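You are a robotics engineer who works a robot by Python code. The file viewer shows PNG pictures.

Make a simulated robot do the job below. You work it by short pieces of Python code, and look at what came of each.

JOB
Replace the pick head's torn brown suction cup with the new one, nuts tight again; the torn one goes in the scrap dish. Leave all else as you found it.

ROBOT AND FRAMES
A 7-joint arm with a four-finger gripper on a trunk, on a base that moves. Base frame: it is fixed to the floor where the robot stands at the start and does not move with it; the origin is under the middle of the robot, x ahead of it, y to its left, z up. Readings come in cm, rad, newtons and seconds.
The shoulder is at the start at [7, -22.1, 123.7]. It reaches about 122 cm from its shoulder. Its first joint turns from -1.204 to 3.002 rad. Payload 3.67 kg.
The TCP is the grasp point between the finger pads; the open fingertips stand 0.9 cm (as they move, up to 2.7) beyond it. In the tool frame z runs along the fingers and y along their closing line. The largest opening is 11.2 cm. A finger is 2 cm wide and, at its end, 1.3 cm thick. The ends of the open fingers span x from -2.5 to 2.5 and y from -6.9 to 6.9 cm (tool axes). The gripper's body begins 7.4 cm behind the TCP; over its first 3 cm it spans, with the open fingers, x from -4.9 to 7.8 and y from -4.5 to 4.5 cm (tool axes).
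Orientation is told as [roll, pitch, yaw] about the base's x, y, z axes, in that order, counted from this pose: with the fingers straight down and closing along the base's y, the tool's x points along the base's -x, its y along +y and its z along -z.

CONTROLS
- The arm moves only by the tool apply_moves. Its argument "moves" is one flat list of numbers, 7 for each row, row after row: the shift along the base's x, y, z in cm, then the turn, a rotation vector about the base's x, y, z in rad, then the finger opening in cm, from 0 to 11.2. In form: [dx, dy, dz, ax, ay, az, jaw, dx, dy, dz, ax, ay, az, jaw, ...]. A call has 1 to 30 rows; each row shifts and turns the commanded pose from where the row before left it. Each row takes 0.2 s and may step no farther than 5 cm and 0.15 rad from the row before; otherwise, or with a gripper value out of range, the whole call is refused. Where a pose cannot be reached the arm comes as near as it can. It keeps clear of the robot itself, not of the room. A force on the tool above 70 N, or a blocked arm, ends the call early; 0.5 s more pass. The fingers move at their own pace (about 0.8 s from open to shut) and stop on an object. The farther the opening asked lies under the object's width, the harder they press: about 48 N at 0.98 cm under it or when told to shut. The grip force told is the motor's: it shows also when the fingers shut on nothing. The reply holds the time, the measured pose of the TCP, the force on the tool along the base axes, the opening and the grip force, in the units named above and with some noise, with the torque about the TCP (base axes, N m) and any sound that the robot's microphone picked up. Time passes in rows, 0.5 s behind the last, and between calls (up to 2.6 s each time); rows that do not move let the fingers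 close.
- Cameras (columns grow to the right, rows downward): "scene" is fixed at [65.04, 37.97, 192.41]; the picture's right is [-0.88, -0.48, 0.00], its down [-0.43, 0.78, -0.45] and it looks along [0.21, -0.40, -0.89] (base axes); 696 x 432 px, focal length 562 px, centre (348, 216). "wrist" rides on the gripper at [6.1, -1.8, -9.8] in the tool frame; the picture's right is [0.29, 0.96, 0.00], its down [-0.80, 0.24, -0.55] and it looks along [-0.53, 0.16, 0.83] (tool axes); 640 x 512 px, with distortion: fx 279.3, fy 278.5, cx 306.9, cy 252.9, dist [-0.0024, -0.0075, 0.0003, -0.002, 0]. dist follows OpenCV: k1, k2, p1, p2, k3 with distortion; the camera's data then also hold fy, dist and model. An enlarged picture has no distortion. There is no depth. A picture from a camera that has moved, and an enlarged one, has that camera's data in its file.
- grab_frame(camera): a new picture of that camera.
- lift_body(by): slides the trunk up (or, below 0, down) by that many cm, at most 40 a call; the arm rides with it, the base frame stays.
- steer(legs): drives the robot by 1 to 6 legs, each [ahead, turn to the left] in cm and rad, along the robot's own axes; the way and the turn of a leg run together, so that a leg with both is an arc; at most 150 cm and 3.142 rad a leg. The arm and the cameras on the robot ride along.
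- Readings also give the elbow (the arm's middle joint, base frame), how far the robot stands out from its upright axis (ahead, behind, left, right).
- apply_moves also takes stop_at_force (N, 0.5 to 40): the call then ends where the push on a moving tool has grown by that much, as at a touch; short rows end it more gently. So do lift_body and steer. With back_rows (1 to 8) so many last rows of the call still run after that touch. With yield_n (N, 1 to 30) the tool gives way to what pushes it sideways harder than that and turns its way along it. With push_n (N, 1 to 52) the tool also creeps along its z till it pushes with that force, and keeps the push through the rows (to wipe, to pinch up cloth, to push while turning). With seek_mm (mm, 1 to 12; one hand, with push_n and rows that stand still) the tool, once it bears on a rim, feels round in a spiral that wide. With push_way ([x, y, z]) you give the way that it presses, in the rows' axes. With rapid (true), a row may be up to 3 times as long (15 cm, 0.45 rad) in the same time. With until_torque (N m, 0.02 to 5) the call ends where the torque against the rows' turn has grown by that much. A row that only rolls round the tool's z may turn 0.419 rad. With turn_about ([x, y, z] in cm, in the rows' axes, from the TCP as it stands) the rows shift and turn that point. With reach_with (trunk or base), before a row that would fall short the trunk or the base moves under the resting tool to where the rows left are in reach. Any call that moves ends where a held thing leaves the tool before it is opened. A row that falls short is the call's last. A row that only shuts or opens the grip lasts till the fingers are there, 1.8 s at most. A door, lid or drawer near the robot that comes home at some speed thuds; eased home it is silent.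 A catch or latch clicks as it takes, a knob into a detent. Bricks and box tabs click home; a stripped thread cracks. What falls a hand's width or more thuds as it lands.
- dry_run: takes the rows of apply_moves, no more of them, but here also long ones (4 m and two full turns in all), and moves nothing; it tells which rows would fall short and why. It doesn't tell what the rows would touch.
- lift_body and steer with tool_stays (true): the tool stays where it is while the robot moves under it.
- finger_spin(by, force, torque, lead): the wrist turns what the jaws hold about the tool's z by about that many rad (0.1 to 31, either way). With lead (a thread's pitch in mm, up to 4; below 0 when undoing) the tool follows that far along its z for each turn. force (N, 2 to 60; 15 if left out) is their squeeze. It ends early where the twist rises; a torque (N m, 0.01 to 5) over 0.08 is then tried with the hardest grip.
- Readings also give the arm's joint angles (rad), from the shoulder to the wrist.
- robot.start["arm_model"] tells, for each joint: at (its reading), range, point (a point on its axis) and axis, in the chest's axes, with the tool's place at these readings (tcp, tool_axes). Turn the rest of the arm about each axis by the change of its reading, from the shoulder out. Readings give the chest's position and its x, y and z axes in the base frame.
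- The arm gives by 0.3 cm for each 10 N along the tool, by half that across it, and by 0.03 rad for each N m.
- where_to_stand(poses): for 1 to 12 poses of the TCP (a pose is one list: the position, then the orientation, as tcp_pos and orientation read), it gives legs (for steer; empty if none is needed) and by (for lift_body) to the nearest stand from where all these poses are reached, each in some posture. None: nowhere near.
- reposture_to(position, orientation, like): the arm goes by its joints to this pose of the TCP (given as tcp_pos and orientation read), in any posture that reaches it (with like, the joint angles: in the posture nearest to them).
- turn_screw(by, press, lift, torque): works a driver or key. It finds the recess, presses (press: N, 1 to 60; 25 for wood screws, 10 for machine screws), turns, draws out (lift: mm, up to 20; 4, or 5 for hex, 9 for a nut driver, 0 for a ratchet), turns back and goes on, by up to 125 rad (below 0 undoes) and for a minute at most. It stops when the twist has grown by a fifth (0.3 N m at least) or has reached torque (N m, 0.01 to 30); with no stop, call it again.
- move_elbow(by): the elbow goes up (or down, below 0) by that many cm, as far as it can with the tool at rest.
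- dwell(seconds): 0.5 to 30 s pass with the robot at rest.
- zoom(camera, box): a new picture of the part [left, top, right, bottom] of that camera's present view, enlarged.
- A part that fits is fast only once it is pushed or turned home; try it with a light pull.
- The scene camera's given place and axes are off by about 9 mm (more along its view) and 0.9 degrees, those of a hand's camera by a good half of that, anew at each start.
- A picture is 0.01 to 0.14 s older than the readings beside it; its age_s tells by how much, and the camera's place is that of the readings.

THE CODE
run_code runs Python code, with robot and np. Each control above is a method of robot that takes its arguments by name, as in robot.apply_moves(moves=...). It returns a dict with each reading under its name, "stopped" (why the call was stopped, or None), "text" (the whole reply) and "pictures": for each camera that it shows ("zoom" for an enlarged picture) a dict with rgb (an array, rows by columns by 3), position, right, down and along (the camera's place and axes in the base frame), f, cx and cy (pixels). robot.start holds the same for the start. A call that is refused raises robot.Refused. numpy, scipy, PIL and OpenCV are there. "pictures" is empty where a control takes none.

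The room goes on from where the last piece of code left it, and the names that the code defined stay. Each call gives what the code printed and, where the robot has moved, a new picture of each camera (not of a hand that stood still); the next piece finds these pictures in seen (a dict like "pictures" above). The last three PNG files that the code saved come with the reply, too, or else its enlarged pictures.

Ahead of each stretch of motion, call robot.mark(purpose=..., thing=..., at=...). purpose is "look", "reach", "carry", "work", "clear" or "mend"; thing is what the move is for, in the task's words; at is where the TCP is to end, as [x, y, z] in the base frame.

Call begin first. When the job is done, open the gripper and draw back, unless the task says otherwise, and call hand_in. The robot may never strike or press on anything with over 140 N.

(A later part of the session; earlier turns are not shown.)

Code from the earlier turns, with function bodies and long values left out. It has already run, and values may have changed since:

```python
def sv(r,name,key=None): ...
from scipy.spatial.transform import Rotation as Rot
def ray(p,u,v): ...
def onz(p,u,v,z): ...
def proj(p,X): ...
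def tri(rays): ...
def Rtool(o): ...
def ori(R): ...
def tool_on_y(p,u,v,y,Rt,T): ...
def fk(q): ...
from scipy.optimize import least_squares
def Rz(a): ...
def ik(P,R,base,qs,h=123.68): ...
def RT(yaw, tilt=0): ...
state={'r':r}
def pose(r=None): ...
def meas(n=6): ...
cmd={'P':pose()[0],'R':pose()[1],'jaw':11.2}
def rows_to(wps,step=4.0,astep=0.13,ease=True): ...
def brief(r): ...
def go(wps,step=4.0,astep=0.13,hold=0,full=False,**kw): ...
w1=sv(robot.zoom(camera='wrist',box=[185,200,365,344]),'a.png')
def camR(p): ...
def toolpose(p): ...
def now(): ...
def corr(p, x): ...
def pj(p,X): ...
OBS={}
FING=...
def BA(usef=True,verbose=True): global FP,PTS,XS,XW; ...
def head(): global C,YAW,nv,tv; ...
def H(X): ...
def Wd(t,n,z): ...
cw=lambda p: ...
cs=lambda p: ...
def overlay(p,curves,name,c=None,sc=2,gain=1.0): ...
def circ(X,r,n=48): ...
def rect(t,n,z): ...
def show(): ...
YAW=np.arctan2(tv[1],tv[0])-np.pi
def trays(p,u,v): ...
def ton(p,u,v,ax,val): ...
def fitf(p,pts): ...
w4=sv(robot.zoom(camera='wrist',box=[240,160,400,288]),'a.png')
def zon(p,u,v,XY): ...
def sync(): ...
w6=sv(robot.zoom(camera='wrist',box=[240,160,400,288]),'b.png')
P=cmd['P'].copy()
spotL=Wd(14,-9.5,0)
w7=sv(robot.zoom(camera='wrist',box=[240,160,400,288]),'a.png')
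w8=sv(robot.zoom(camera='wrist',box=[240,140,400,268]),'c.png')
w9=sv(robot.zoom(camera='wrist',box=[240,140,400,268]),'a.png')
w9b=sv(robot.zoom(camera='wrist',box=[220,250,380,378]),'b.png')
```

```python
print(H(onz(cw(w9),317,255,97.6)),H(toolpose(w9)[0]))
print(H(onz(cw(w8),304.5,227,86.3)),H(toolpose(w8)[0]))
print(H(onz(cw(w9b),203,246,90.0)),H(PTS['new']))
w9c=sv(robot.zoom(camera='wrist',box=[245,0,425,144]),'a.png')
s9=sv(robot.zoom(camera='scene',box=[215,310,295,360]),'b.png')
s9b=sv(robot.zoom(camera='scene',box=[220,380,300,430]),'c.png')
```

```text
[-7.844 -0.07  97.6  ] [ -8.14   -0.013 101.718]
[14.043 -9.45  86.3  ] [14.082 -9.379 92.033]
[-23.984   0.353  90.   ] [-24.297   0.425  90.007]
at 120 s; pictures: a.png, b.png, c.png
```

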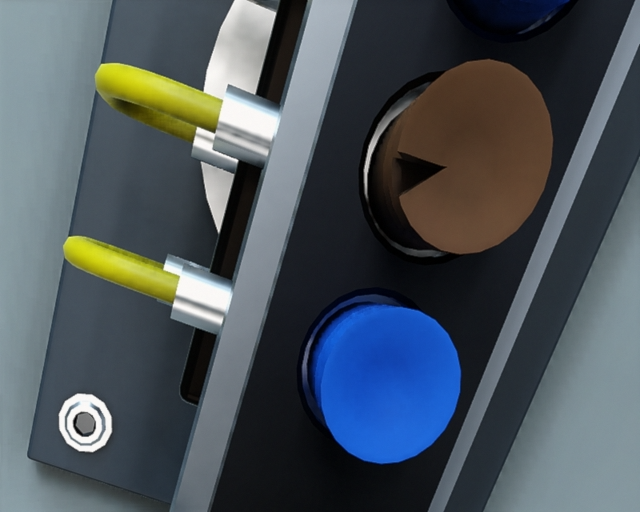

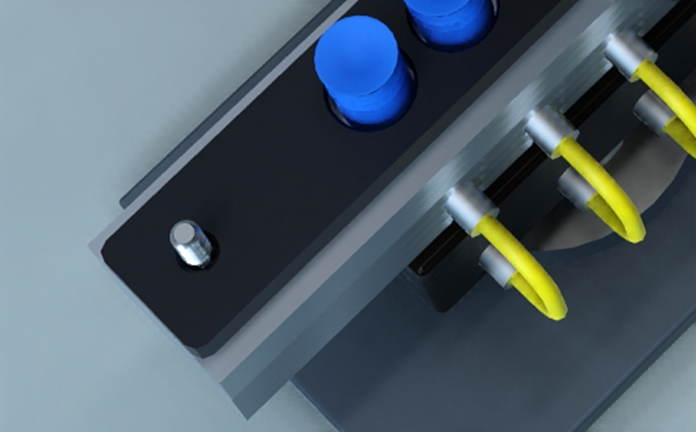

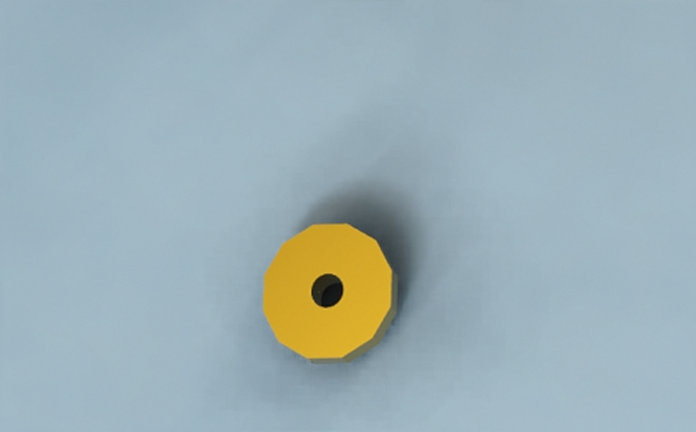

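```python
OBS['w9']=('w',w9,{'nR':(317,255)})
OBS['w9b']=('w',w9b,{'new':(203,246)})
OBS['w9c']=('w',w9c,{'bR':(86,423),'c0':(391,384),'c1':(475,157)})
OBS['w4']=('w',w4,{'nL':(323.5,275)})
OBS['w8']=('w',w8,{'pL':(304.5,227)})
OBS['s9b']=('s',s9b,{'pL':(327.5,291)})
RIMS=[(w9,'nR',[(294,155),(351,156),(399,185),(421,233),(416,282),(382,324),(334,347),(280,344),(237,317),(215,273),(217,221),(245,180)]),
      (w4,'nL',[(297,165),(364,167),(417,199),(444,253),(437,307),(398,351),(343,373),(284,372),(234,346),(206,299),(207,243),(239,192)]),
      (w8,'pL',[(281,134),(337,134),(379,161),(400,205),(396,253),(369,292),(324,312),(275,311),(232,287),(210,245),(211,196),(238,156)])]
gkey=lambda p:tuple(np.round(p['position'],2))
def shift(p,g):
    q=dict(p);T,R=toolpose(p);dR=Rot.from_rotvec(g[3:]).as_matrix()
    q['position']=T+g[:3]+dR@(np.array(p['position'])-T);q['right'],q['down'],q['along']=(dR@camR(p)).T;return q
LEVEL=[('nL','nR'),('bL','bR'),('c0','c3'),('c1','c3'),('c2','c3')]
def BA(verbose=True):
    global XW,XS,PTS,FP,G,RN
    names=sorted({k for _,_,o in OBS.values() for k in o});groups=[]
    for c,p,o in OBS.values():
        if c=='w' and gkey(p) not in groups: groups.append(gkey(p))
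    X0={k:PTS[k] if k in PTS else tri([ray((cw if c=='w' else cs)(p),*o[k]) for c,p,o in OBS.values() if k in o])[0] for k in names}
    n0=20+6*len(groups)
    def f(x):
        xw,xs,fp,rn=x[:6],x[6:12],x[12:19],x[19];P=dict(zip(names,x[n0:].reshape(-1,3)));g=dict(zip(groups,x[20:n0].reshape(-1,6)))
        res=[xw[:3]/0.4,xw[3:]/0.007,xs[:3]/0.7,xs[3:]/0.012,(fp-[2.5,0.5,5.68,0.85,2.5,5.68,-4.2])/[0.06,0.08,0.15,0.1,0.2,0.3,1]]
        res+=[v/[.08,.08,.08,.002,.002,.002] for v in g.values()]
        for c,p,o in OBS.values():
            q=corr(shift(p,g[gkey(p)]),xw) if c=='w' else corr(p,xs)
            for k,uv in o.items(): res.append((pj(q,P[k])-uv)/1.0)
        for p,k,uvs in RIMS:
            q=corr(shift(p,g[gkey(p)]),xw)
            res.append(np.array([np.linalg.norm(onz(q,*uv,P[k][2])-P[k])-rn for uv in uvs])/0.02)
        for p,uv,t,sx,sy in FING:
            T,R=toolpose(p)
            X=[sx*fp[4],sy*fp[5],fp[6]] if t=='b' else [sx*(fp[0] if t=='o' else fp[1]),sy*fp[2],fp[3]]
            res.append((pj(corr(p,xw),T+R@np.array(X))-uv)/3.0)
        res.append(np.array([P[a][2]-P[b][2] for a,b in LEVEL])/0.03)
        return np.concatenate(res)
    x0=np.r_[XW,XS,FP,1.35,np.zeros(6*len(groups)),np.concatenate([X0[k] for k in names])]
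    s=least_squares(f,x0,x_scale='jac',max_nfev=8);x=s.x;sd=np.sqrt(np.diag(np.linalg.inv(s.jac.T@s.jac)))
    XW,XS,FP,RN=x[:6],x[6:12],x[12:19],x[19];PTS=dict(zip(names,x[n0:].reshape(-1,3)));G=dict(zip(groups,x[20:n0].reshape(-1,6)))
    head()
    if verbose:
        print('chi2',2*s.cost,len(s.fun)-len(x),'\nXW',XW,sd[:6],'\nXS',XS,'\nFP',FP,RN)
        for k,v in G.items(): print(np.array(k),v)
        for i,k in enumerate(names): print(k,PTS[k],H(PTS[k]),sd[n0+3*i:n0+3+3*i])
    return s
s=BA()
T9=toolpose(shift(w9,G[gkey(w9)]))[0];print(H(T9),PTS['nR']-T9)
T4=toolpose(shift(w4,G[gkey(w4)]))[0];print(H(T4),PTS['nL']-T4)
```

```text
chi2 48.18984218068386 112 
XW [-0.687 -0.142  0.731 -0.002  0.007  0.001] [0.048 0.062 0.157 0.002 0.003 0.002] 
XS [-0.367 -0.667  1.367  0.012 -0.006  0.011] 
FP [ 2.544  0.488  5.723  0.783  2.535  5.854 -3.669] 1.3575635356296958
[ 78.05  35.89 121.81] [ 0.04   0.01   0.015  0.001 -0.001 -0.001]
[ 93.05  31.77 118.69] [-0.001  0.074 -0.003  0.    -0.001 -0.   ]
[ 95.51  30.06 112.03] [-0.031  0.041 -0.039  0.    -0.     0.001]
[ 91.19  14.41 111.55] [ 0.026 -0.064  0.001 -0.001  0.    -0.001]
[ 95.47  30.06 109.08] [ 0.052 -0.05   0.058 -0.    -0.    -0.   ]
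[ 88.08  38.39 101.82] [-0.097  0.001 -0.021  0.     0.     0.   ]
bL [91.211 23.717 85.989] [ 6.811 -4.29  85.989] [0.06  0.09  0.191]
bR [87.602 10.559 85.986] [-6.832 -4.276 85.986] [0.067 0.108 0.189]
c0 [92.633 12.791 98.075] [-3.345 -0.019 98.075] [0.046 0.096 0.163]
c1 [93.249 14.948 98.056] [-1.101  0.003 98.056] [0.045 0.092 0.162]
c2 [93.825 17.142 98.061] [ 1.166 -0.024 98.061] [0.045 0.092 0.164]
c3 [94.428 19.304 98.062] [ 3.411 -0.016 98.062] [0.045 0.087 0.163]
nL [95.669 23.75  97.524] [ 8.027 -0.    97.524] [0.045 0.083 0.166]
nR [91.408  8.272 97.526] [-8.027 -0.    97.526] [0.05  0.108 0.167]
new [87.53  -7.375 89.881] [-24.142   0.415  89.881] [0.087 0.183 0.209]
pL [88.04  32.081 86.56 ] [14.034 -9.566 86.56 ] [0.061 0.091 0.198]
[ -8.271   0.031 101.72 ] [ 0.035  0.243 -4.194]
[ 7.941 -0.006 99.321] [ 0.029  0.082 -1.797]
at 120 s; pictures: none, as the robot has not moved
```

```python
tgt=cmd['P']+(PTS['nR']-T9)+[0,0,1.85];print(tgt)
go([(tgt,None,3.5)],step=0.9,stop_at_force=8)
w10=sv(robot.zoom(camera='wrist',box=[240,160,400,288]),'a.png')
robot.mark(purpose='work',thing='right nut',at=list(tgt))
go([(cmd['P'],None,0)],hold=2)
y=YAW
for d in (0.02,0.03,0.06,0.15):
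    y+=d;go([(cmd['P'],RT(y),0)],astep=0.03)
w11=sv(robot.zoom(camera='wrist',box=[240,160,400,288]),'b.png')
```

```text
[91.412  8.394 99.456]
t 121.8 tcp [91.25, 8.51, 99.43] ori [-0.007, -0.001, -1.84] F [-0.2, -0.2, -1.1] Tq [-0.03, -0.05, -0.02] w 3.52 gf 0.0 stop None
t 122.8 tcp [91.28, 8.46, 99.39] ori [-0.007, -0.001, -1.84] F [-0.2, -1.5, -0.5] Tq [-0.03, 0.01, 0.02] w 2.45 gf 47.5 stop None
t 123.5 tcp [91.28, 8.47, 99.39] ori [-0.006, -0.004, -1.819] F [-1.2, -1.1, -0.3] Tq [-0.05, 0.01, -0.06] w 2.45 gf 47.7 stop None
t 124.1 tcp [91.28, 8.47, 99.39] ori [-0.006, -0.004, -1.79] F [-2.1, 0.8, 0.0] Tq [-0.05, -0.01, -0.09] w 2.45 gf 47.9 stop None
t 124.8 tcp [91.28, 8.47, 99.39] ori [-0.006, -0.004, -1.73] F [-1.6, 1.9, -0.3] Tq [0.03, 0.02, -0.06] w 2.45 gf 47.6 stop None
t 126.0 tcp [91.27, 8.47, 99.39] ori [-0.006, 0.0, -1.575] F [-5.2, -0.4, 0.7] Tq [0.04, -0.05, -0.06] w 2.45 gf 47.8 stop None
at 126 s; pictures: scene, wrist, a.png, b.png
```

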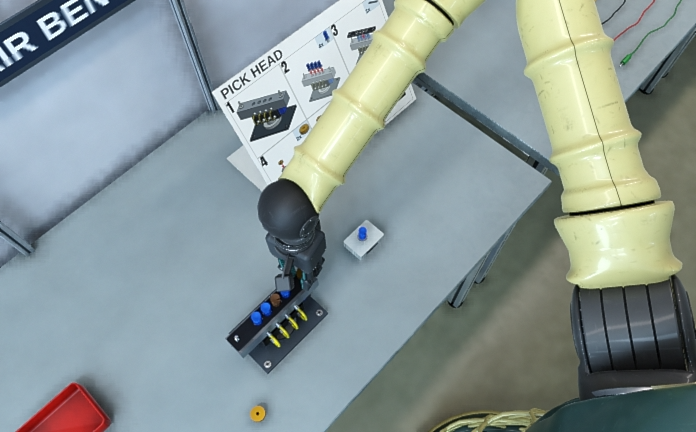

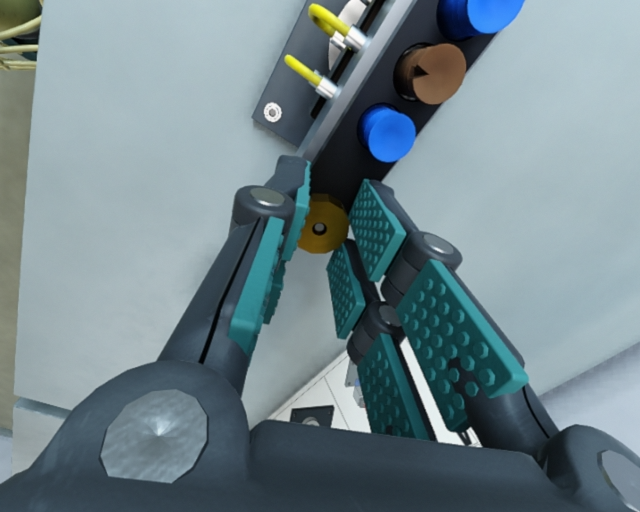

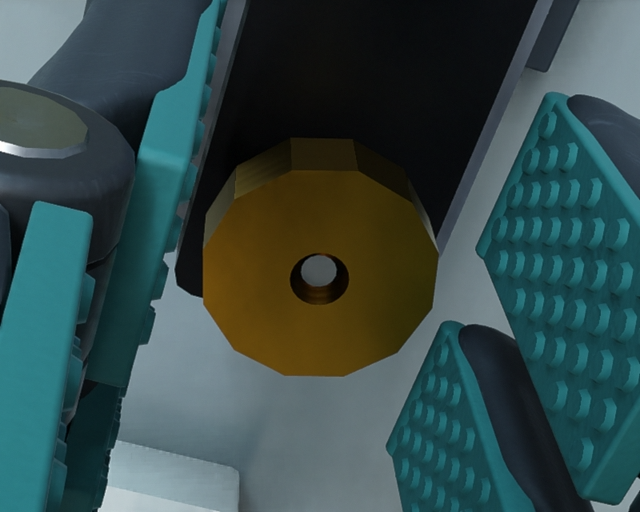

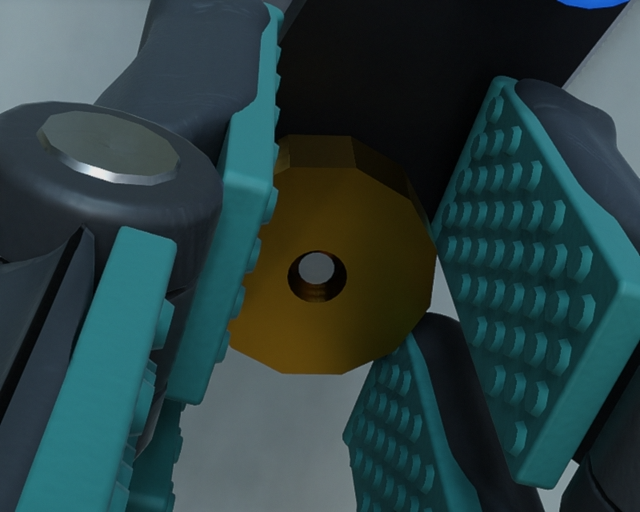

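```python
gripR=(cmd['P'].copy(),pose()[0],now()[0]);print(gripR)
r=robot.finger_spin(by=-31,force=20,lead=-1.0);print(r['text']);state['r']=r
show()
w12=sv(robot.zoom(camera='wrist',box=[240,160,400,288]),'b.png')
```

```text
(array([91.412,  8.394, 99.456]), array([91.27,  8.47, 99.39]), array([91.403,  8.305, 99.335]))
time_s: 190.1
tcp_pos: [91.35, 8.41, 100.43]
orientation: [-0.01, 0.0, 0.883]
wrist_force: [-0.5, -0.7, -0.7]
torque: [0.0, 0.04, 0.0]
grip_width: 2.45
grasp_force: 47.9
joint angles: [2.653, 1.082, 0.272, 2.337, 1.707, 1.093, -2.693]
elbow: [77.18, -31.81, 144.15]
trunk travel left (down, up): [-68.4, 15.6]
robot x, y, heading: [30.27, 21.27, 0.417]
stands out: [57.5, 28.0, 30.0, 77.5]
chest position: [30.04, 21.09, 123.65]
chest axes: [[0.9167, 0.3996, -0.0001], [-0.3996, 0.9167, 0.0007], [0.0004, -0.0006, 1.0]]
fingers rolled: -27.576
strokes: 10
stopped: it has come off its thread and is still held
now [ 91.463   8.326 100.303] H [ -7.96    0.039 100.303] ori [-0.008 -0.001  0.884] err [ 0.051 -0.068  0.847]
at 190 s; pictures: scene, wrist, b.png
```

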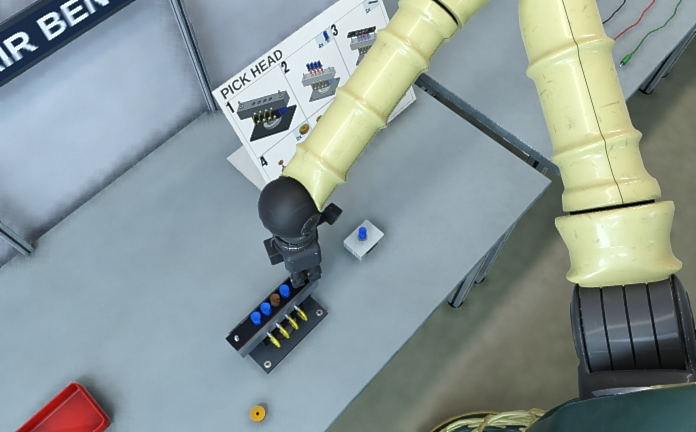

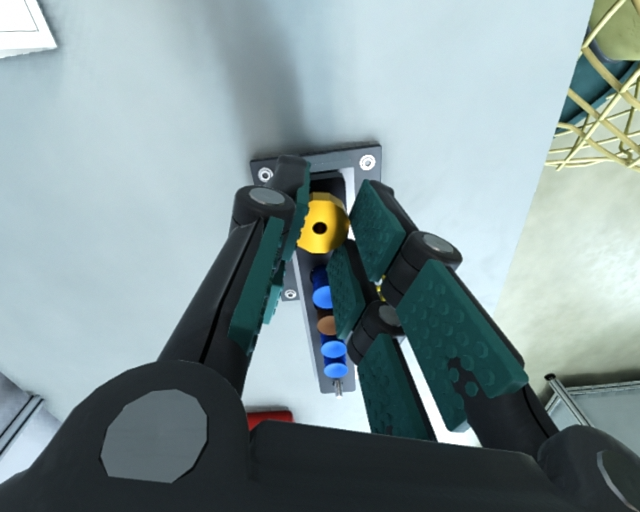

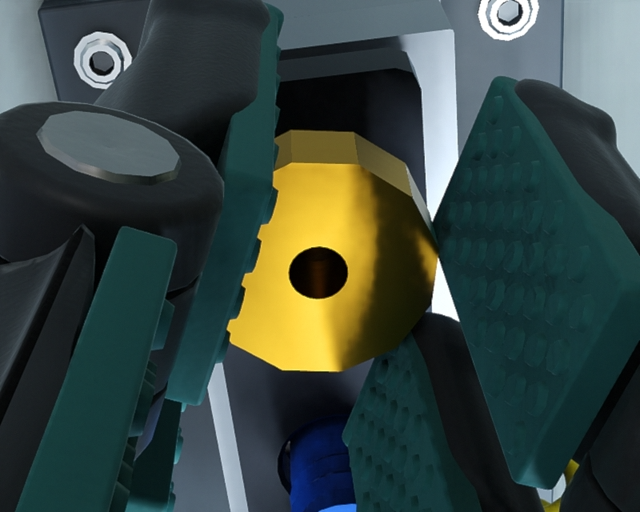

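```python
print(ton(w12,318,273,0,0))
w12b=sv(robot.zoom(camera='wrist',box=[250,275,410,403]),'b.png')
sync();P=cmd['P'].copy();print(P,H(P));offR=(P.copy(),cmd['R'].copy())
spotR=Wd(-6,10.5,0)
robot.mark(purpose='carry',thing='right nut',at=list(spotR+[0,0,88.3]))
go([(P+[0,0,1.6],None,0,0.55),(P+[0,0,3.3],RT(0.74),0),(Wd(-6.3,9,100),RT(-0.9),0),(spotR+[0,0,89.2],RT(YAW),0)],astep=0.145)
r=go([(spotR+[0,0,87.5],None,0)],step=0.12,stop_at_force=3)
show()
w13=sv(robot.zoom(camera='wrist',box=[240,160,400,288]),'a.png')
```

```text
[ 0.    -0.019  1.981]
[ 91.467   8.278 100.347] [ -8.005   0.055 100.347]
t 195.2 tcp [101.94, 7.53, 89.34] ori [0.0, -0.001, -1.841] F [-0.3, -0.3, -1.2] Tq [0.0, -0.04, 0.02] w 2.45 gf 47.5 stop None
t 197.8 tcp [101.77, 7.56, 88.36] ori [-0.002, -0.001, -1.837] F [-0.4, 0.4, -0.5] Tq [0.02, 0.01, 0.04] w 2.45 gf 47.7 stop stopped in row 10: the force on the tool changed by as much as was asked; the commanded pose now lies on the row's line, as far along as the tool got
now [102.103   7.58   88.216] H [-5.856 10.495 88.216] ori [-0.002  0.    -1.836] err [ 0.333  0.02  -0.144]
at 198 s; pictures: scene, wrist, b.png, a.png
```

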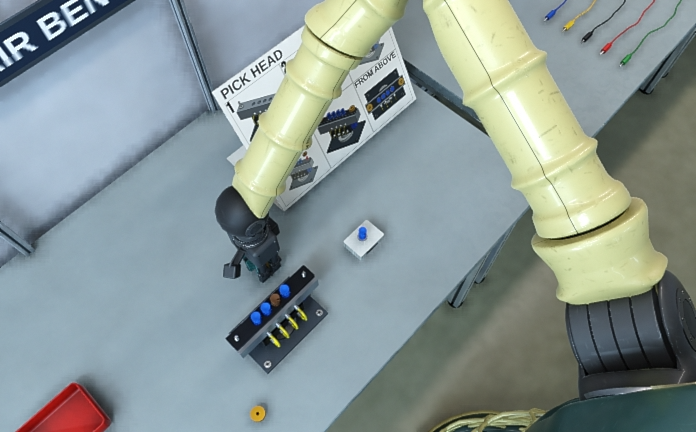

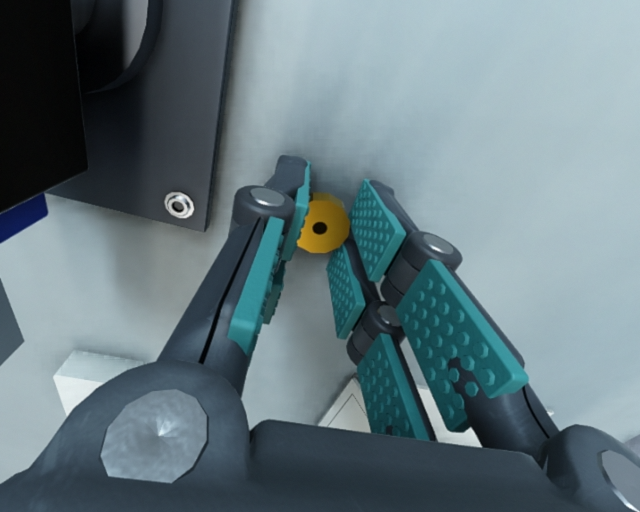

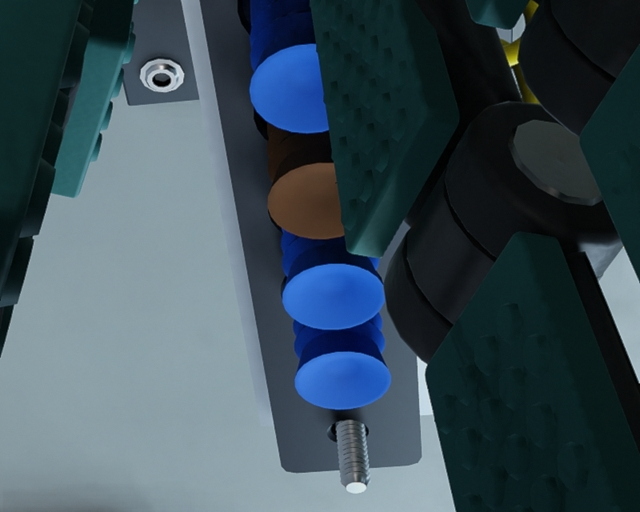

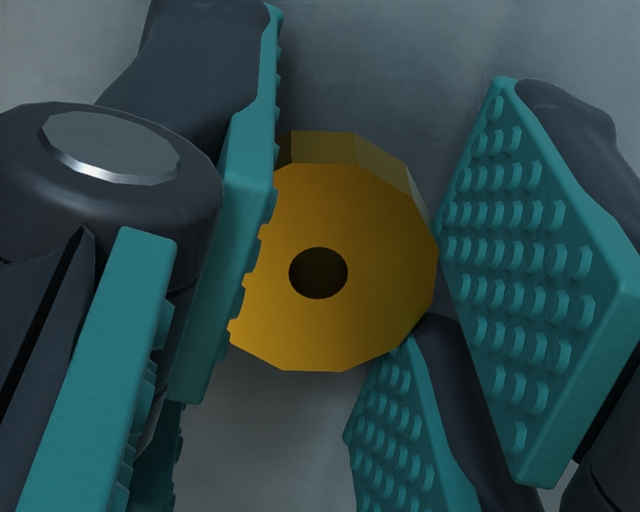

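```python
s13=sv(robot.zoom(camera='scene',box=[216,258,332,362]),'c.png')
cmd['P']=spotR+[0,0,88.27];cmd['R']=RT(YAW);putR=cmd['P'].copy()
robot.mark(purpose='clear',thing='right nut',at=list(spotR+[0,0,92]))
go([(cmd['P'],None,3.8),(spotR+[0,0,92],None,3.8,2.0)])
w14=robot.zoom(camera='wrist',box=[240,140,400,268])['pictures']['zoom']
YAW=np.arctan2(tv[1],tv[0])-np.pi;print(YAW)
robot.mark(purpose='reach',thing='retaining plate',at=list(Wd(0,0,98.3)))
go([(Wd(-5,9,100),None,4.2),(Wd(-2.5,4.5,102.5),None,4.2,3),(Wd(0,0,102),RT(YAW),4.2,2.6)])
show()
w15=sv(robot.zoom(camera='wrist',box=[200,130,440,322]),'a.png')
w15b=sv(robot.zoom(camera='wrist',box=[290,0,450,128]),'b.png')
```

```text
t 199.1 tcp [102.08, 7.64, 92.11] ori [-0.002, 0.001, -1.837] F [-0.9, -0.5, -0.1] Tq [0.02, -0.01, -0.03] w 3.78 gf 0.0 stop None
-1.8394531259812288
t 201.0 tcp [93.43, 16.09, 102.03] ori [-0.002, -0.001, -1.837] F [0.3, 1.2, 0.3] Tq [0.02, 0.03, 0.02] w 4.17 gf 0.1 stop None
now [ 93.499  15.938 101.867] H [ -0.081  -0.018 101.867] ori [-0.     0.    -1.837] err [-0.039 -0.073 -0.133]
at 201 s; pictures: scene, wrist, c.png, a.png, b.png
```

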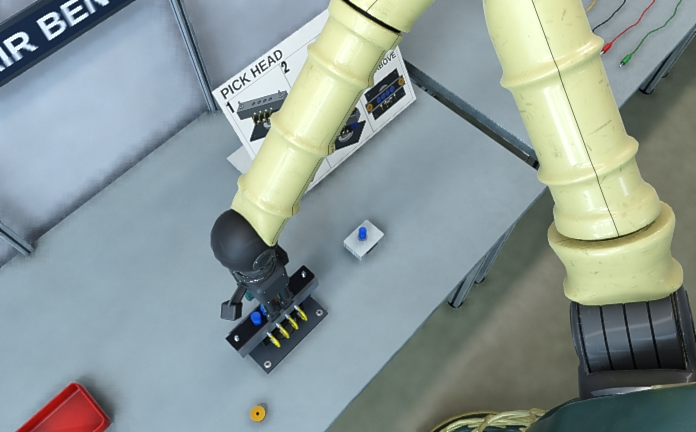

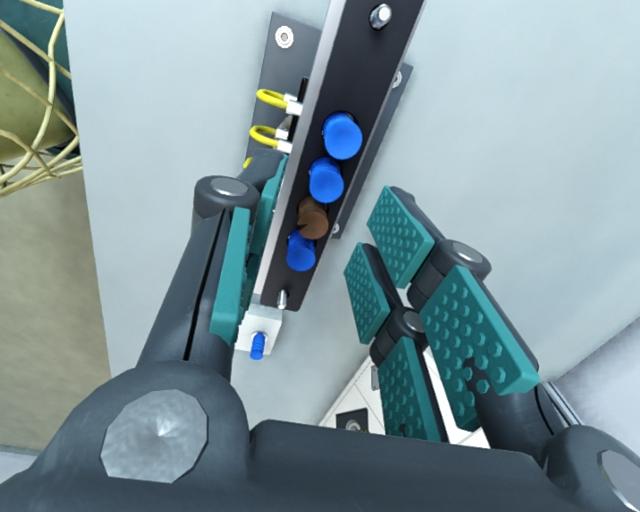

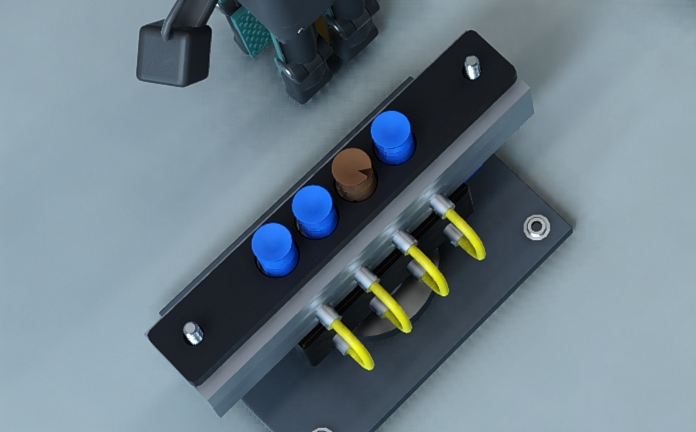

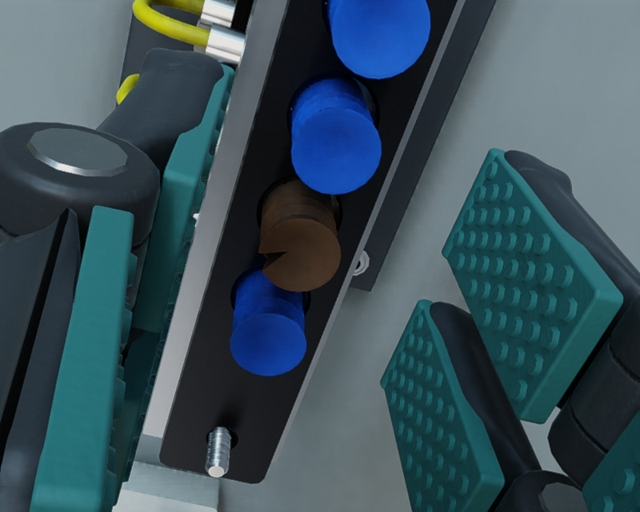

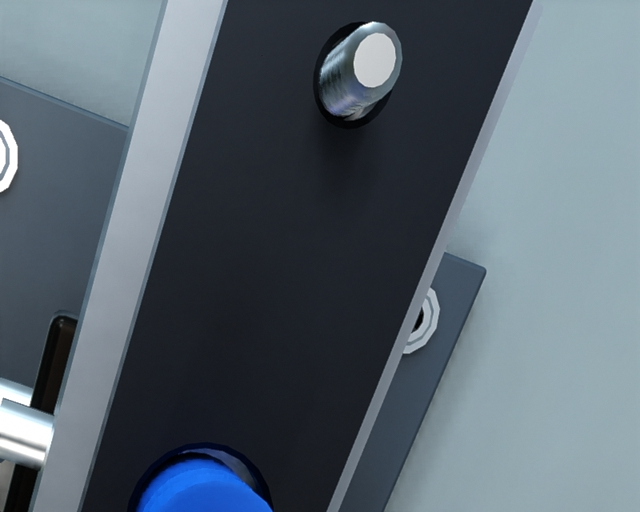

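```python
OBS['w15']=('w',w15,{'sR':(216.5,472),'c0':(268.5,344.5),'c1':(300,255),'c2':(337,151)})
OBS['w15b']=('w',w15b,{'sL':(374,60),'hL':(353,74)})
OBS['s13']=('s',s13,{'sL':(190,327.5),'sR':(471.5,60.5)})
OBS['w12b']=('w',w12b,{'sL':(355.5,487),'c3':(342.5,380),'c2':(333.5,296.5),'hL':(348,431)})
OBS['w12']=('w',w12,{'bR':(508.5,11)})
OBS['w4'][2]['sL']=(323,267);OBS['w9'][2]['sR']=(316,249);OBS['w3'][2]['sL']=(279,167);OBS['w2a'][2]['sL']=(415,237)
OBS['w10']=('w',w10,{'nR':(319.5,279.5),'sR':(318.5,271)})
s=BA()
cg=lambda p:corr(shift(p,G[gkey(p)]),XW) if gkey(p) in G else cw(p)
L=H(PTS['nL'])[0]
def model(zt=96.1,zb=95.4,zk=95.1):
    return [(rect(9.35,1.5,zt),'lime'),(rect(9.35,1.5,zb),'yellow'),(rect(9.35,2.0,zk),'red')]+[(circ(Wd(s*L,0,zt),0.38),'cyan') for s in (1,-1)]+[(circ(Wd(t*2.25,0,zt),0.97),'orange') for t in (-1.5,-.5,.5,1.5)]
overlay(w1,model(),'a.png',cg,gain=1.8);overlay(w4,model(),'b.png',cg,gain=1.8);overlay(w15,model(),'c.png',cg,gain=1.8)
```

```text
chi2 60.71155837276106 141 
XW [-0.651 -0.116  0.816  0.     0.005  0.001] [0.029 0.059 0.121 0.002 0.002 0.001] 
XS [-0.476 -0.81   1.543  0.01  -0.004  0.011] 
FP [ 2.525  0.484  5.676  0.776  2.519  5.784 -3.663] 1.3603231296133693
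[ 78.05  35.89 121.81] [ 0.042  0.008  0.004  0.001 -0.001 -0.001]
[ 93.05  31.77 118.69] [ 0.015  0.081 -0.024 -0.    -0.     0.   ]
[ 95.51  30.06 112.03] [-0.027  0.043 -0.083 -0.     0.     0.001]
[ 91.19  14.41 111.55] [ 0.011 -0.055 -0.028 -0.     0.    -0.   ]
[ 95.47  30.06 109.08] [ 0.047 -0.025  0.033 -0.    -0.     0.   ]
[ 88.08  38.39 101.82] [-0.107  0.021 -0.023  0.     0.     0.   ]
[ 93.34  22.3  111.67] [-0.014 -0.039  0.116  0.001 -0.    -0.001]
[ 88.94   2.49 110.11] [-0.048  0.026 -0.011 -0.    -0.     0.   ]
[ 91.25  14.72 109.15] [ 0.067 -0.047  0.029 -0.    -0.     0.   ]
bL [91.194 23.701 85.884] [ 6.829 -4.321 85.884] [0.044 0.051 0.142]
bR [87.574 10.551 85.882] [-6.811 -4.311 85.882] [0.042 0.049 0.14 ]
c0 [92.64  12.753 97.949] [-3.34  -0.013 97.949] [0.033 0.048 0.125]
c1 [93.256 14.917 97.933] [-1.09   0.005 97.933] [0.032 0.047 0.124]
c2 [93.842 17.095 97.93 ] [ 1.166 -0.011 97.93 ] [0.032 0.047 0.122]
c3 [94.441 19.259 97.934] [ 3.411 -0.009 97.934] [0.033 0.048 0.123]
hL [95.735 23.78  96.016] [ 8.114  0.036 96.016] [0.037 0.053 0.132]
nL [95.679 23.711 97.396] [ 8.032 -0.    97.396] [0.035 0.052 0.13 ]
nR [91.404  8.226 97.394] [-8.032 -0.    97.394] [0.035 0.057 0.13 ]
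new [87.502 -7.396 89.742] [-24.129   0.397  89.742] [0.061 0.13  0.171]
pL [88.038 32.048 86.455] [14.035 -9.584 86.455] [0.057 0.067 0.168]
sL [95.68  23.736 97.238] [ 8.056 -0.006 97.238] [0.035 0.052 0.129]
sR [91.392  8.261 97.27 ] [-8.002 -0.02  97.27 ] [0.036 0.068 0.151]
at 201 s; pictures: a.png, b.png, c.png
```

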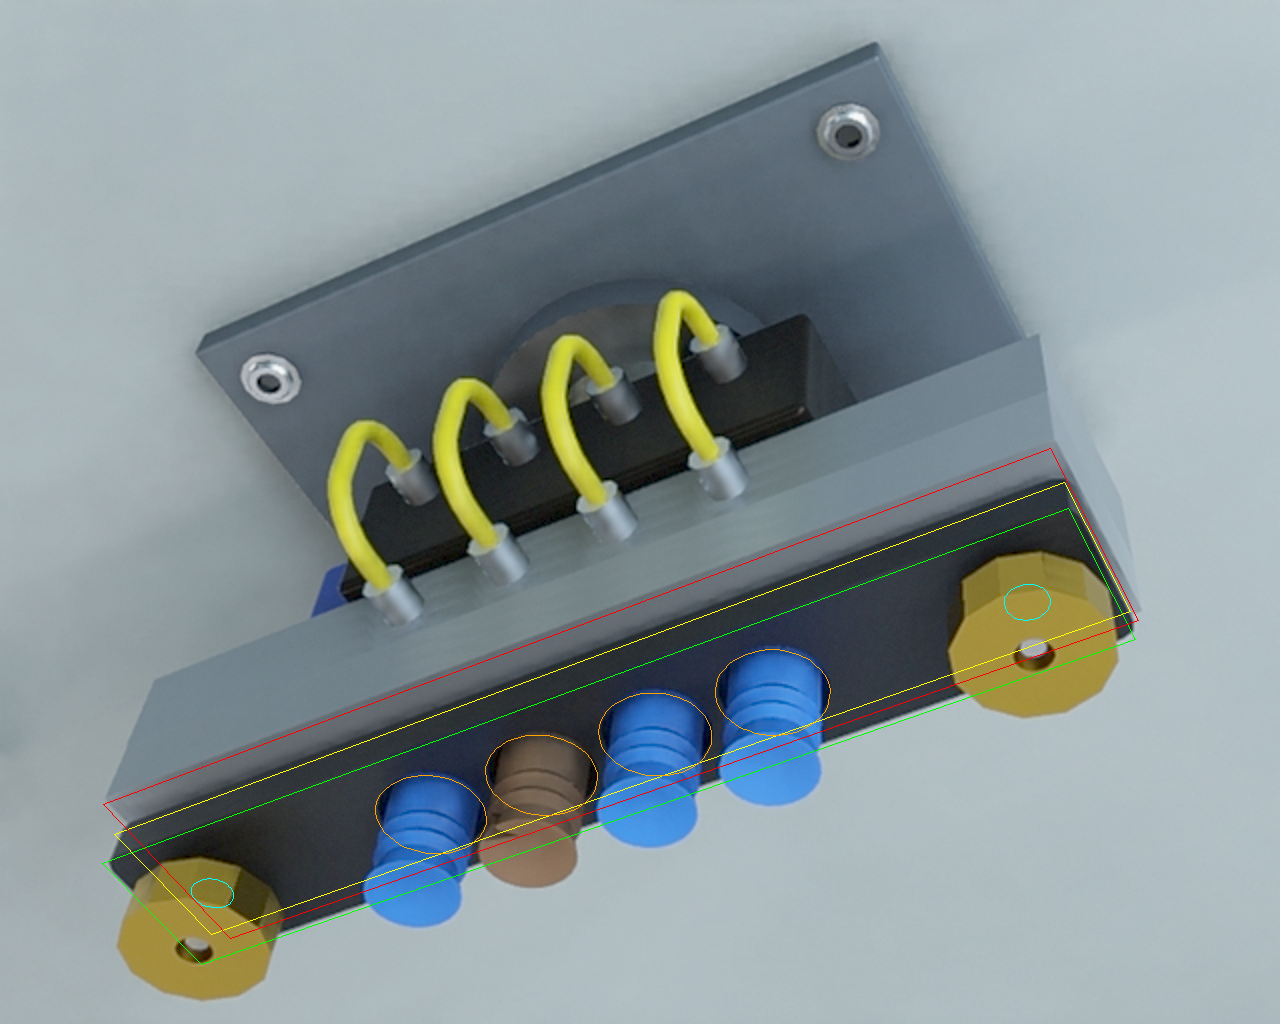

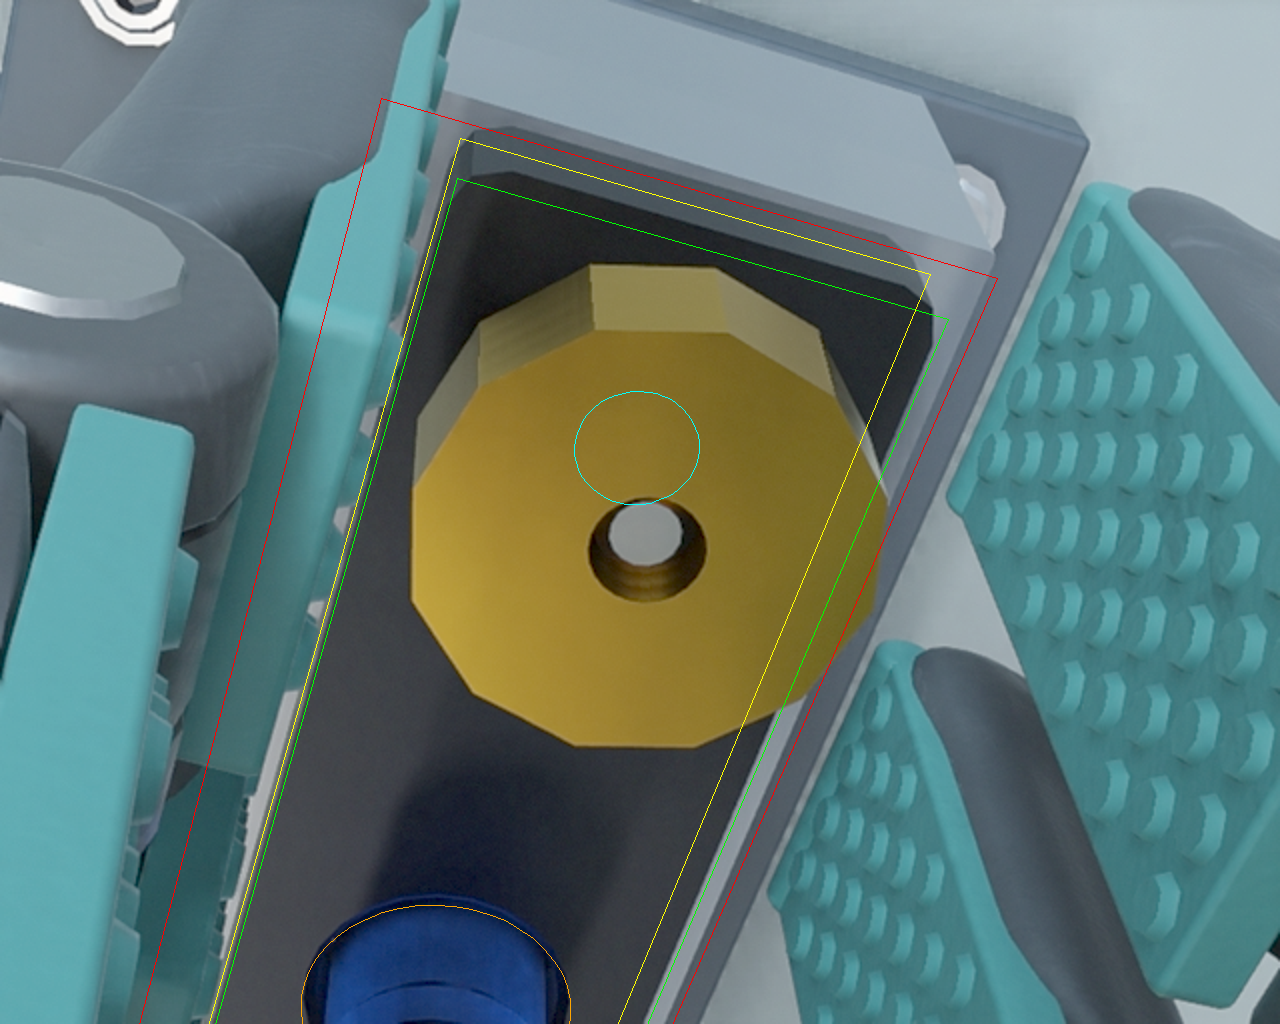

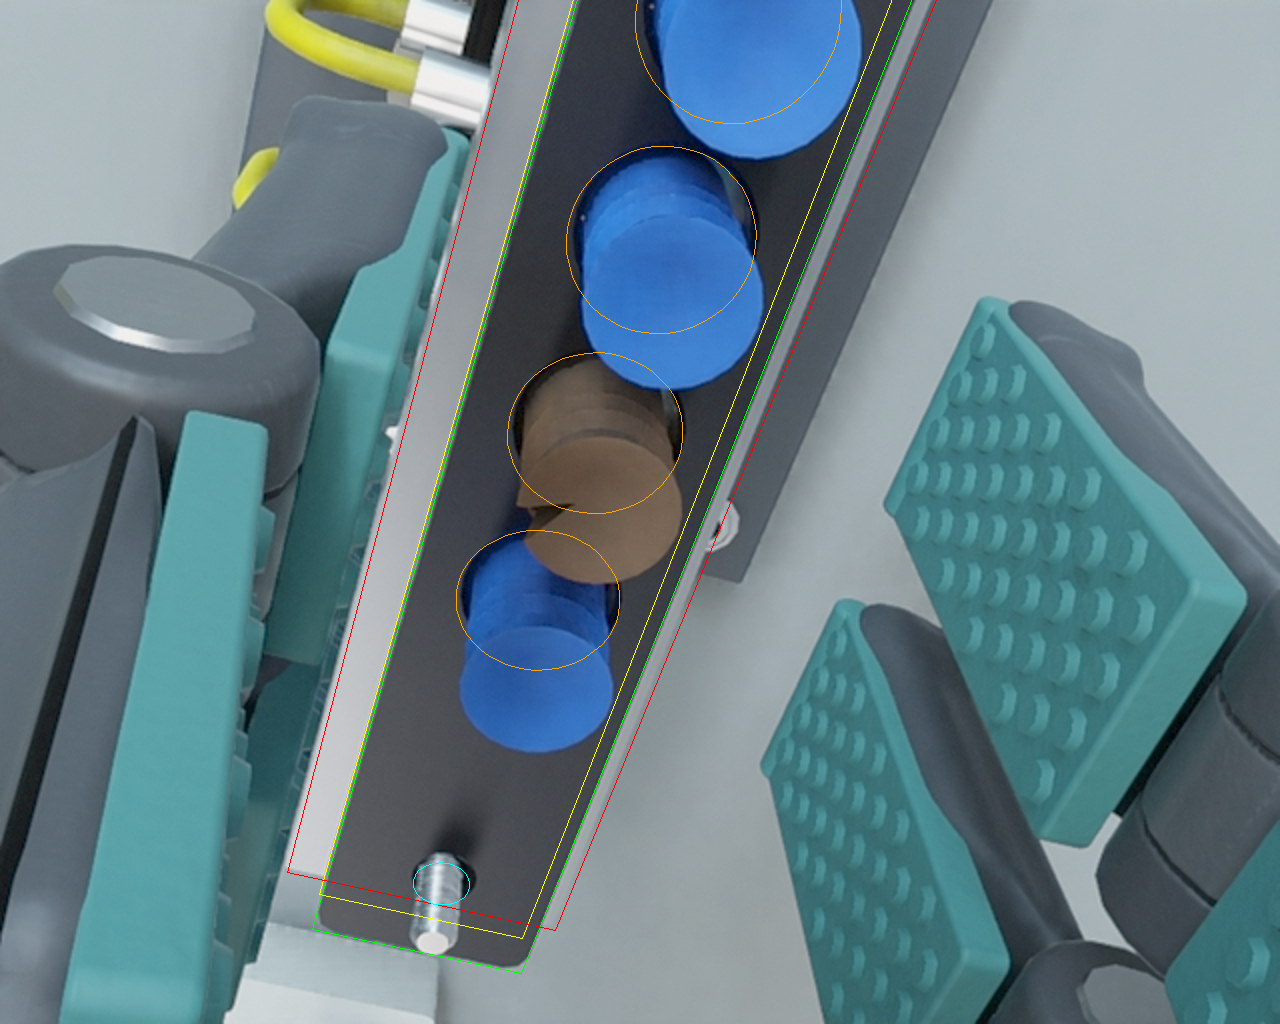

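```python
fitf(w15,[((494,149),FP[0],1),((442,252),FP[1],1),((420,300),-FP[1],1),((380,383),-FP[0],1),((234,70),FP[0],-1)])
fitf(w7,[((500,77),FP[0],1),((342,437),-FP[0],1),((279,12),FP[0],-1)])
T15,R15=toolpose(shift(w15,G[gkey(w15)]));print(H(T15),ori(R15))
YAW=np.arctan2(tv[1],tv[0])-np.pi;print(YAW)
tgt=cmd['P']+Wd(0.05,0.02,97.98)-T15
go([(tgt,RT(YAW),4.2)],step=0.8,stop_at_force=5)
w16=sv(robot.zoom(camera='wrist',box=[200,170,440,362]),'a.png')
go([(cmd['P'],None,2.0)],hold=2)
show()
w17=sv(robot.zoom(camera='wrist',box=[200,170,440,362]),'b.png')
w17b=sv(robot.zoom(camera='wrist',box=[260,0,500,192]),'c.png')
```

```text
[2.164 2.543] [-1.6 -1.3 -0.1  2.6  0.7 -0.7  0.9  0.4  0.2 -1.1]
[1.217 2.543] [-0.8 -0.8  2.8  1.8  2.3 -2.3]
[ -0.082  -0.036 101.983] [-0.     0.001 -1.838]
-1.8402106125636963
t 203.1 tcp [93.49, 16.18, 98.14] ori [-0.002, -0.001, -1.837] F [-0.9, 0.4, 0.6] Tq [-0.05, 0.02, 0.03] w 4.17 gf 0.0 stop None
t 204.3 tcp [93.54, 16.34, 98.02] ori [-0.002, -0.001, -1.837] F [0.3, -0.9, 0.4] Tq [0.03, -0.03, 0.0] w 2.99 gf 45.9 stop None
now [93.533 16.166 97.938] H [ 0.188 -0.061 97.938] ori [-0.002 -0.    -1.836] err [-0.095  0.043 -0.059]
at 204 s; pictures: scene, wrist, a.png, b.png, c.png
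```

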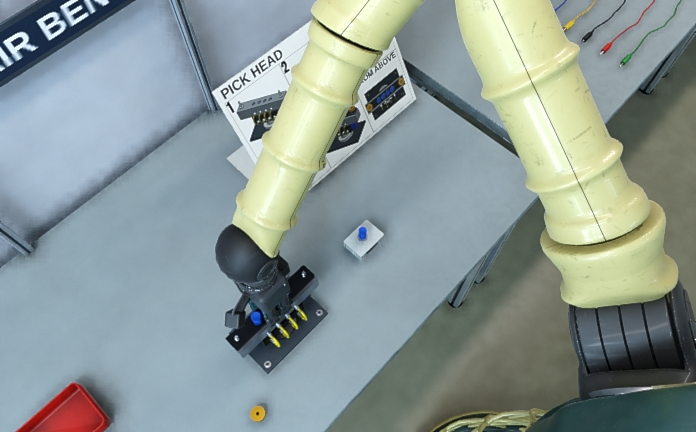

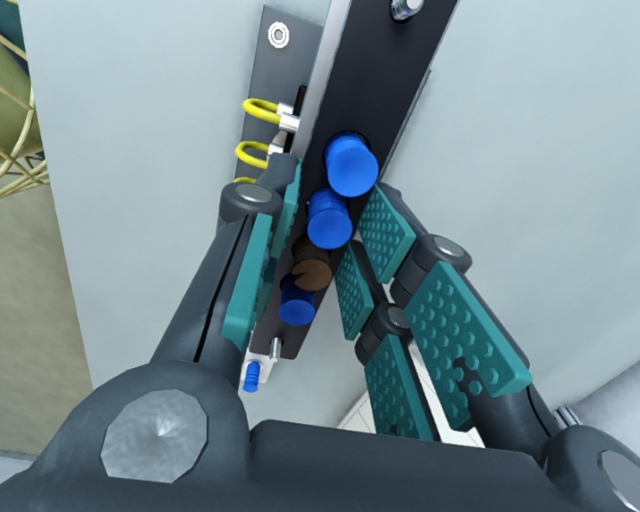

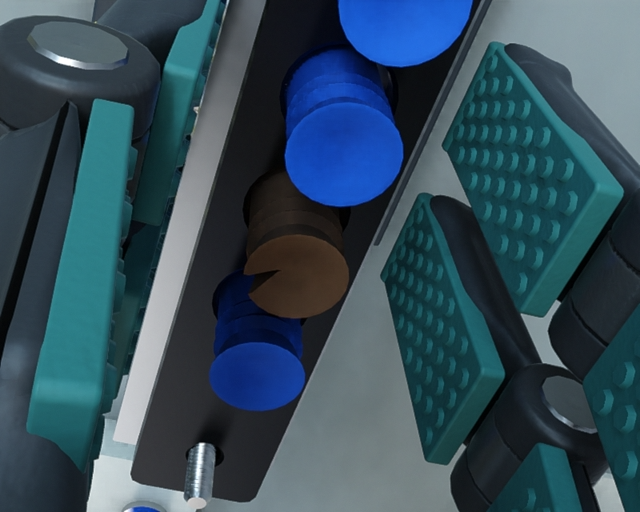

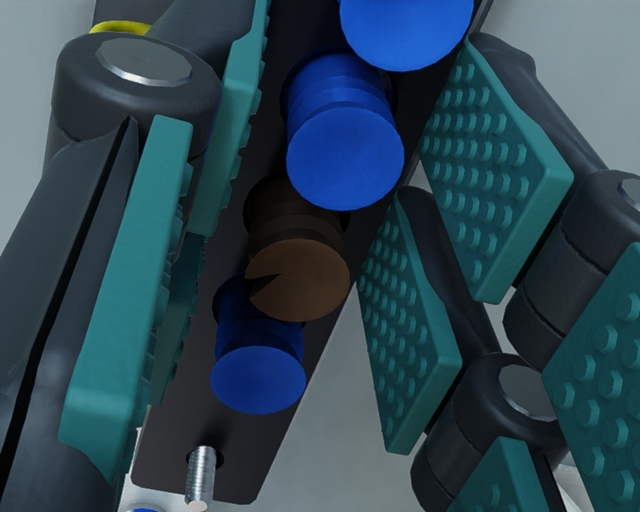

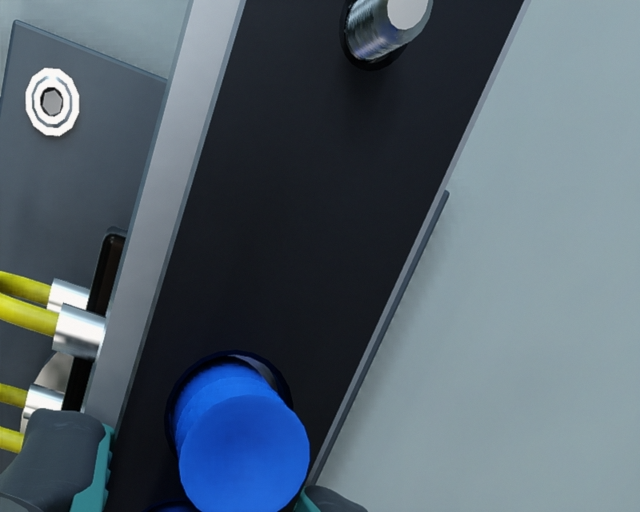

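```python
gripP=(cmd['P'].copy(),pose()[0],now()[0]);print(gripP)
spotP=Wd(1,-10.5,0)
robot.mark(purpose='carry',thing='retaining plate',at=list(spotP+[0,0,87.7]))
r=go([(cmd['P']+[0,0,3.7],None,2.0)],step=0.3,stop_at_force=8)
show()
w18=sv(robot.zoom(camera='wrist',box=[200,170,440,362]),'b.png')
w18b=sv(robot.zoom(camera='wrist',box=[260,0,500,192]),'c.png')
s18=sv(robot.zoom(camera='scene',box=[216,258,332,362]),'a.png')
```

```text
(array([93.627, 16.124, 97.997]), array([93.54, 16.34, 98.02]), array([93.533, 16.166, 97.938]))
t 207.3 tcp [93.47, 16.3, 101.83] ori [-0.002, 0.001, -1.837] F [-0.8, 0.1, -0.2] Tq [0.0, 0.02, -0.01] w 2.99 gf 45.8 stop None
now [ 93.496  16.111 101.788] H [  0.126  -0.082 101.788] ori [-0.005  0.001 -1.835] err [-0.131 -0.012  0.091]
at 207 s; pictures: scene, wrist, b.png, c.png, a.png
```

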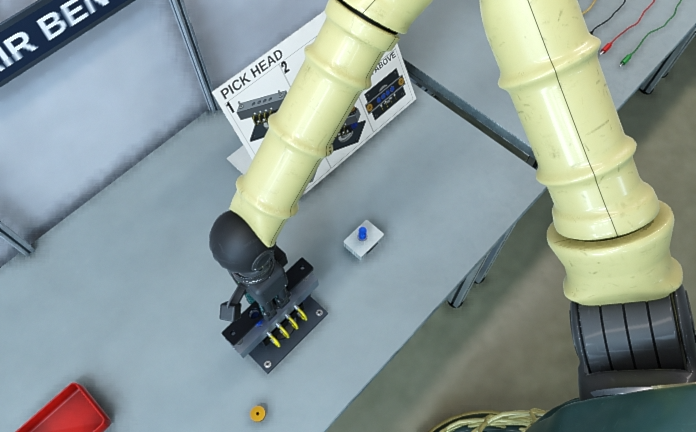

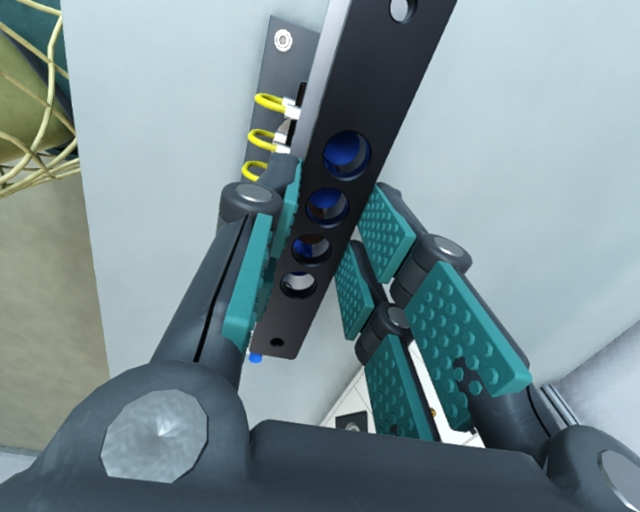

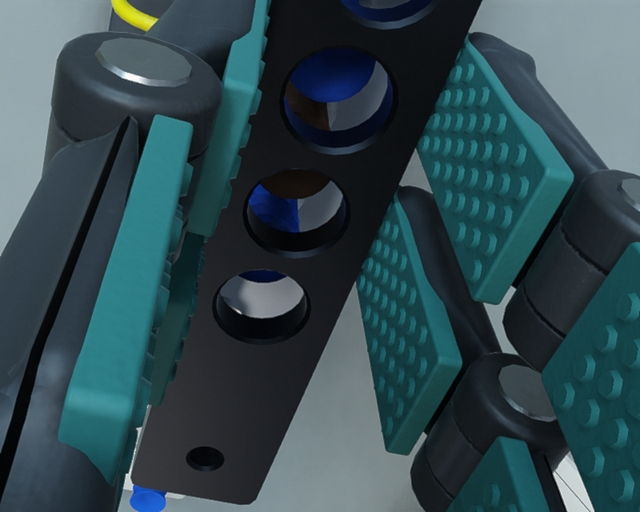

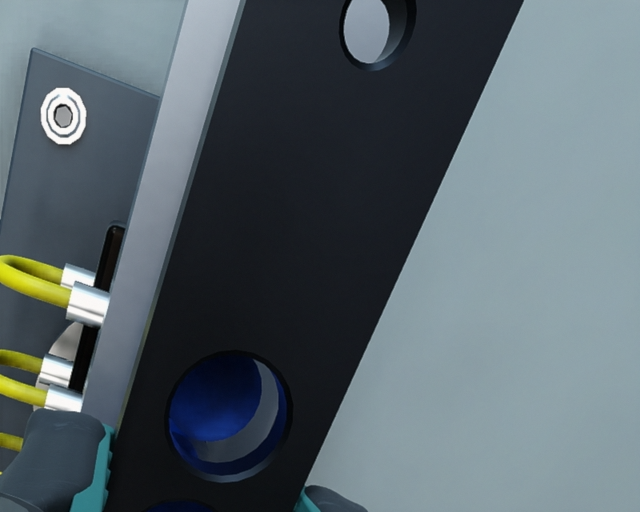

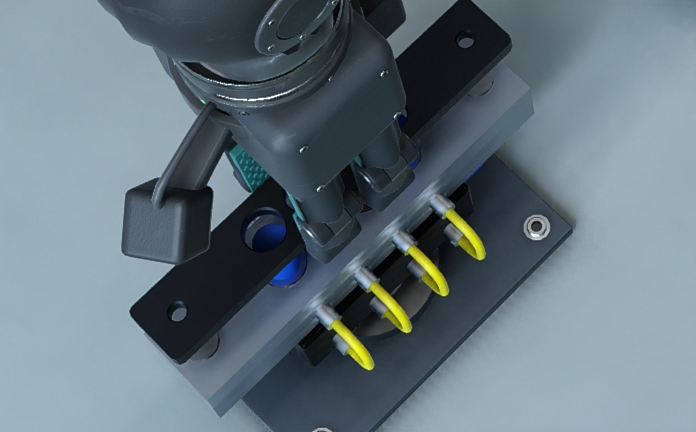

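```python
spotP=Wd(0.5,-11,0)
go([(Wd(0.3,-6,101.8),None,2.0,3.0),(Wd(0.5,-10.3,99),None,2.0,3.0),(spotP+[0,0,88.7],None,2.0,3.0)])
r=go([(spotP+[0,0,87.0],None,2.0)],step=0.12,stop_at_force=3)
show()
w19=sv(robot.zoom(camera='wrist',box=[200,170,440,362]),'b.png')
s19=sv(robot.zoom(camera='scene',box=[216,258,332,362]),'a.png')
```

```text
t 209.5 tcp [82.95, 19.56, 88.77] ori [-0.004, -0.001, -1.837] F [0.8, 0.4, -0.8] Tq [0.04, 0.0, 0.01] w 2.99 gf 45.9 stop None
t 212.3 tcp [82.92, 19.47, 87.82] ori [-0.002, -0.001, -1.837] F [-0.6, 0.4, 1.3] Tq [-0.17, 0.09, -0.01] w 2.99 gf 46.4 stop stopped in row 12: the force on the tool changed by as much as was asked; the commanded pose now lies on the row's line, as far along as the tool got
now [82.889 19.378 87.687] H [  0.451 -11.176  87.687] ori [-0.003 -0.    -1.836] err [-0.031 -0.092 -0.133]
at 212 s; pictures: scene, wrist, b.png, a.png
```

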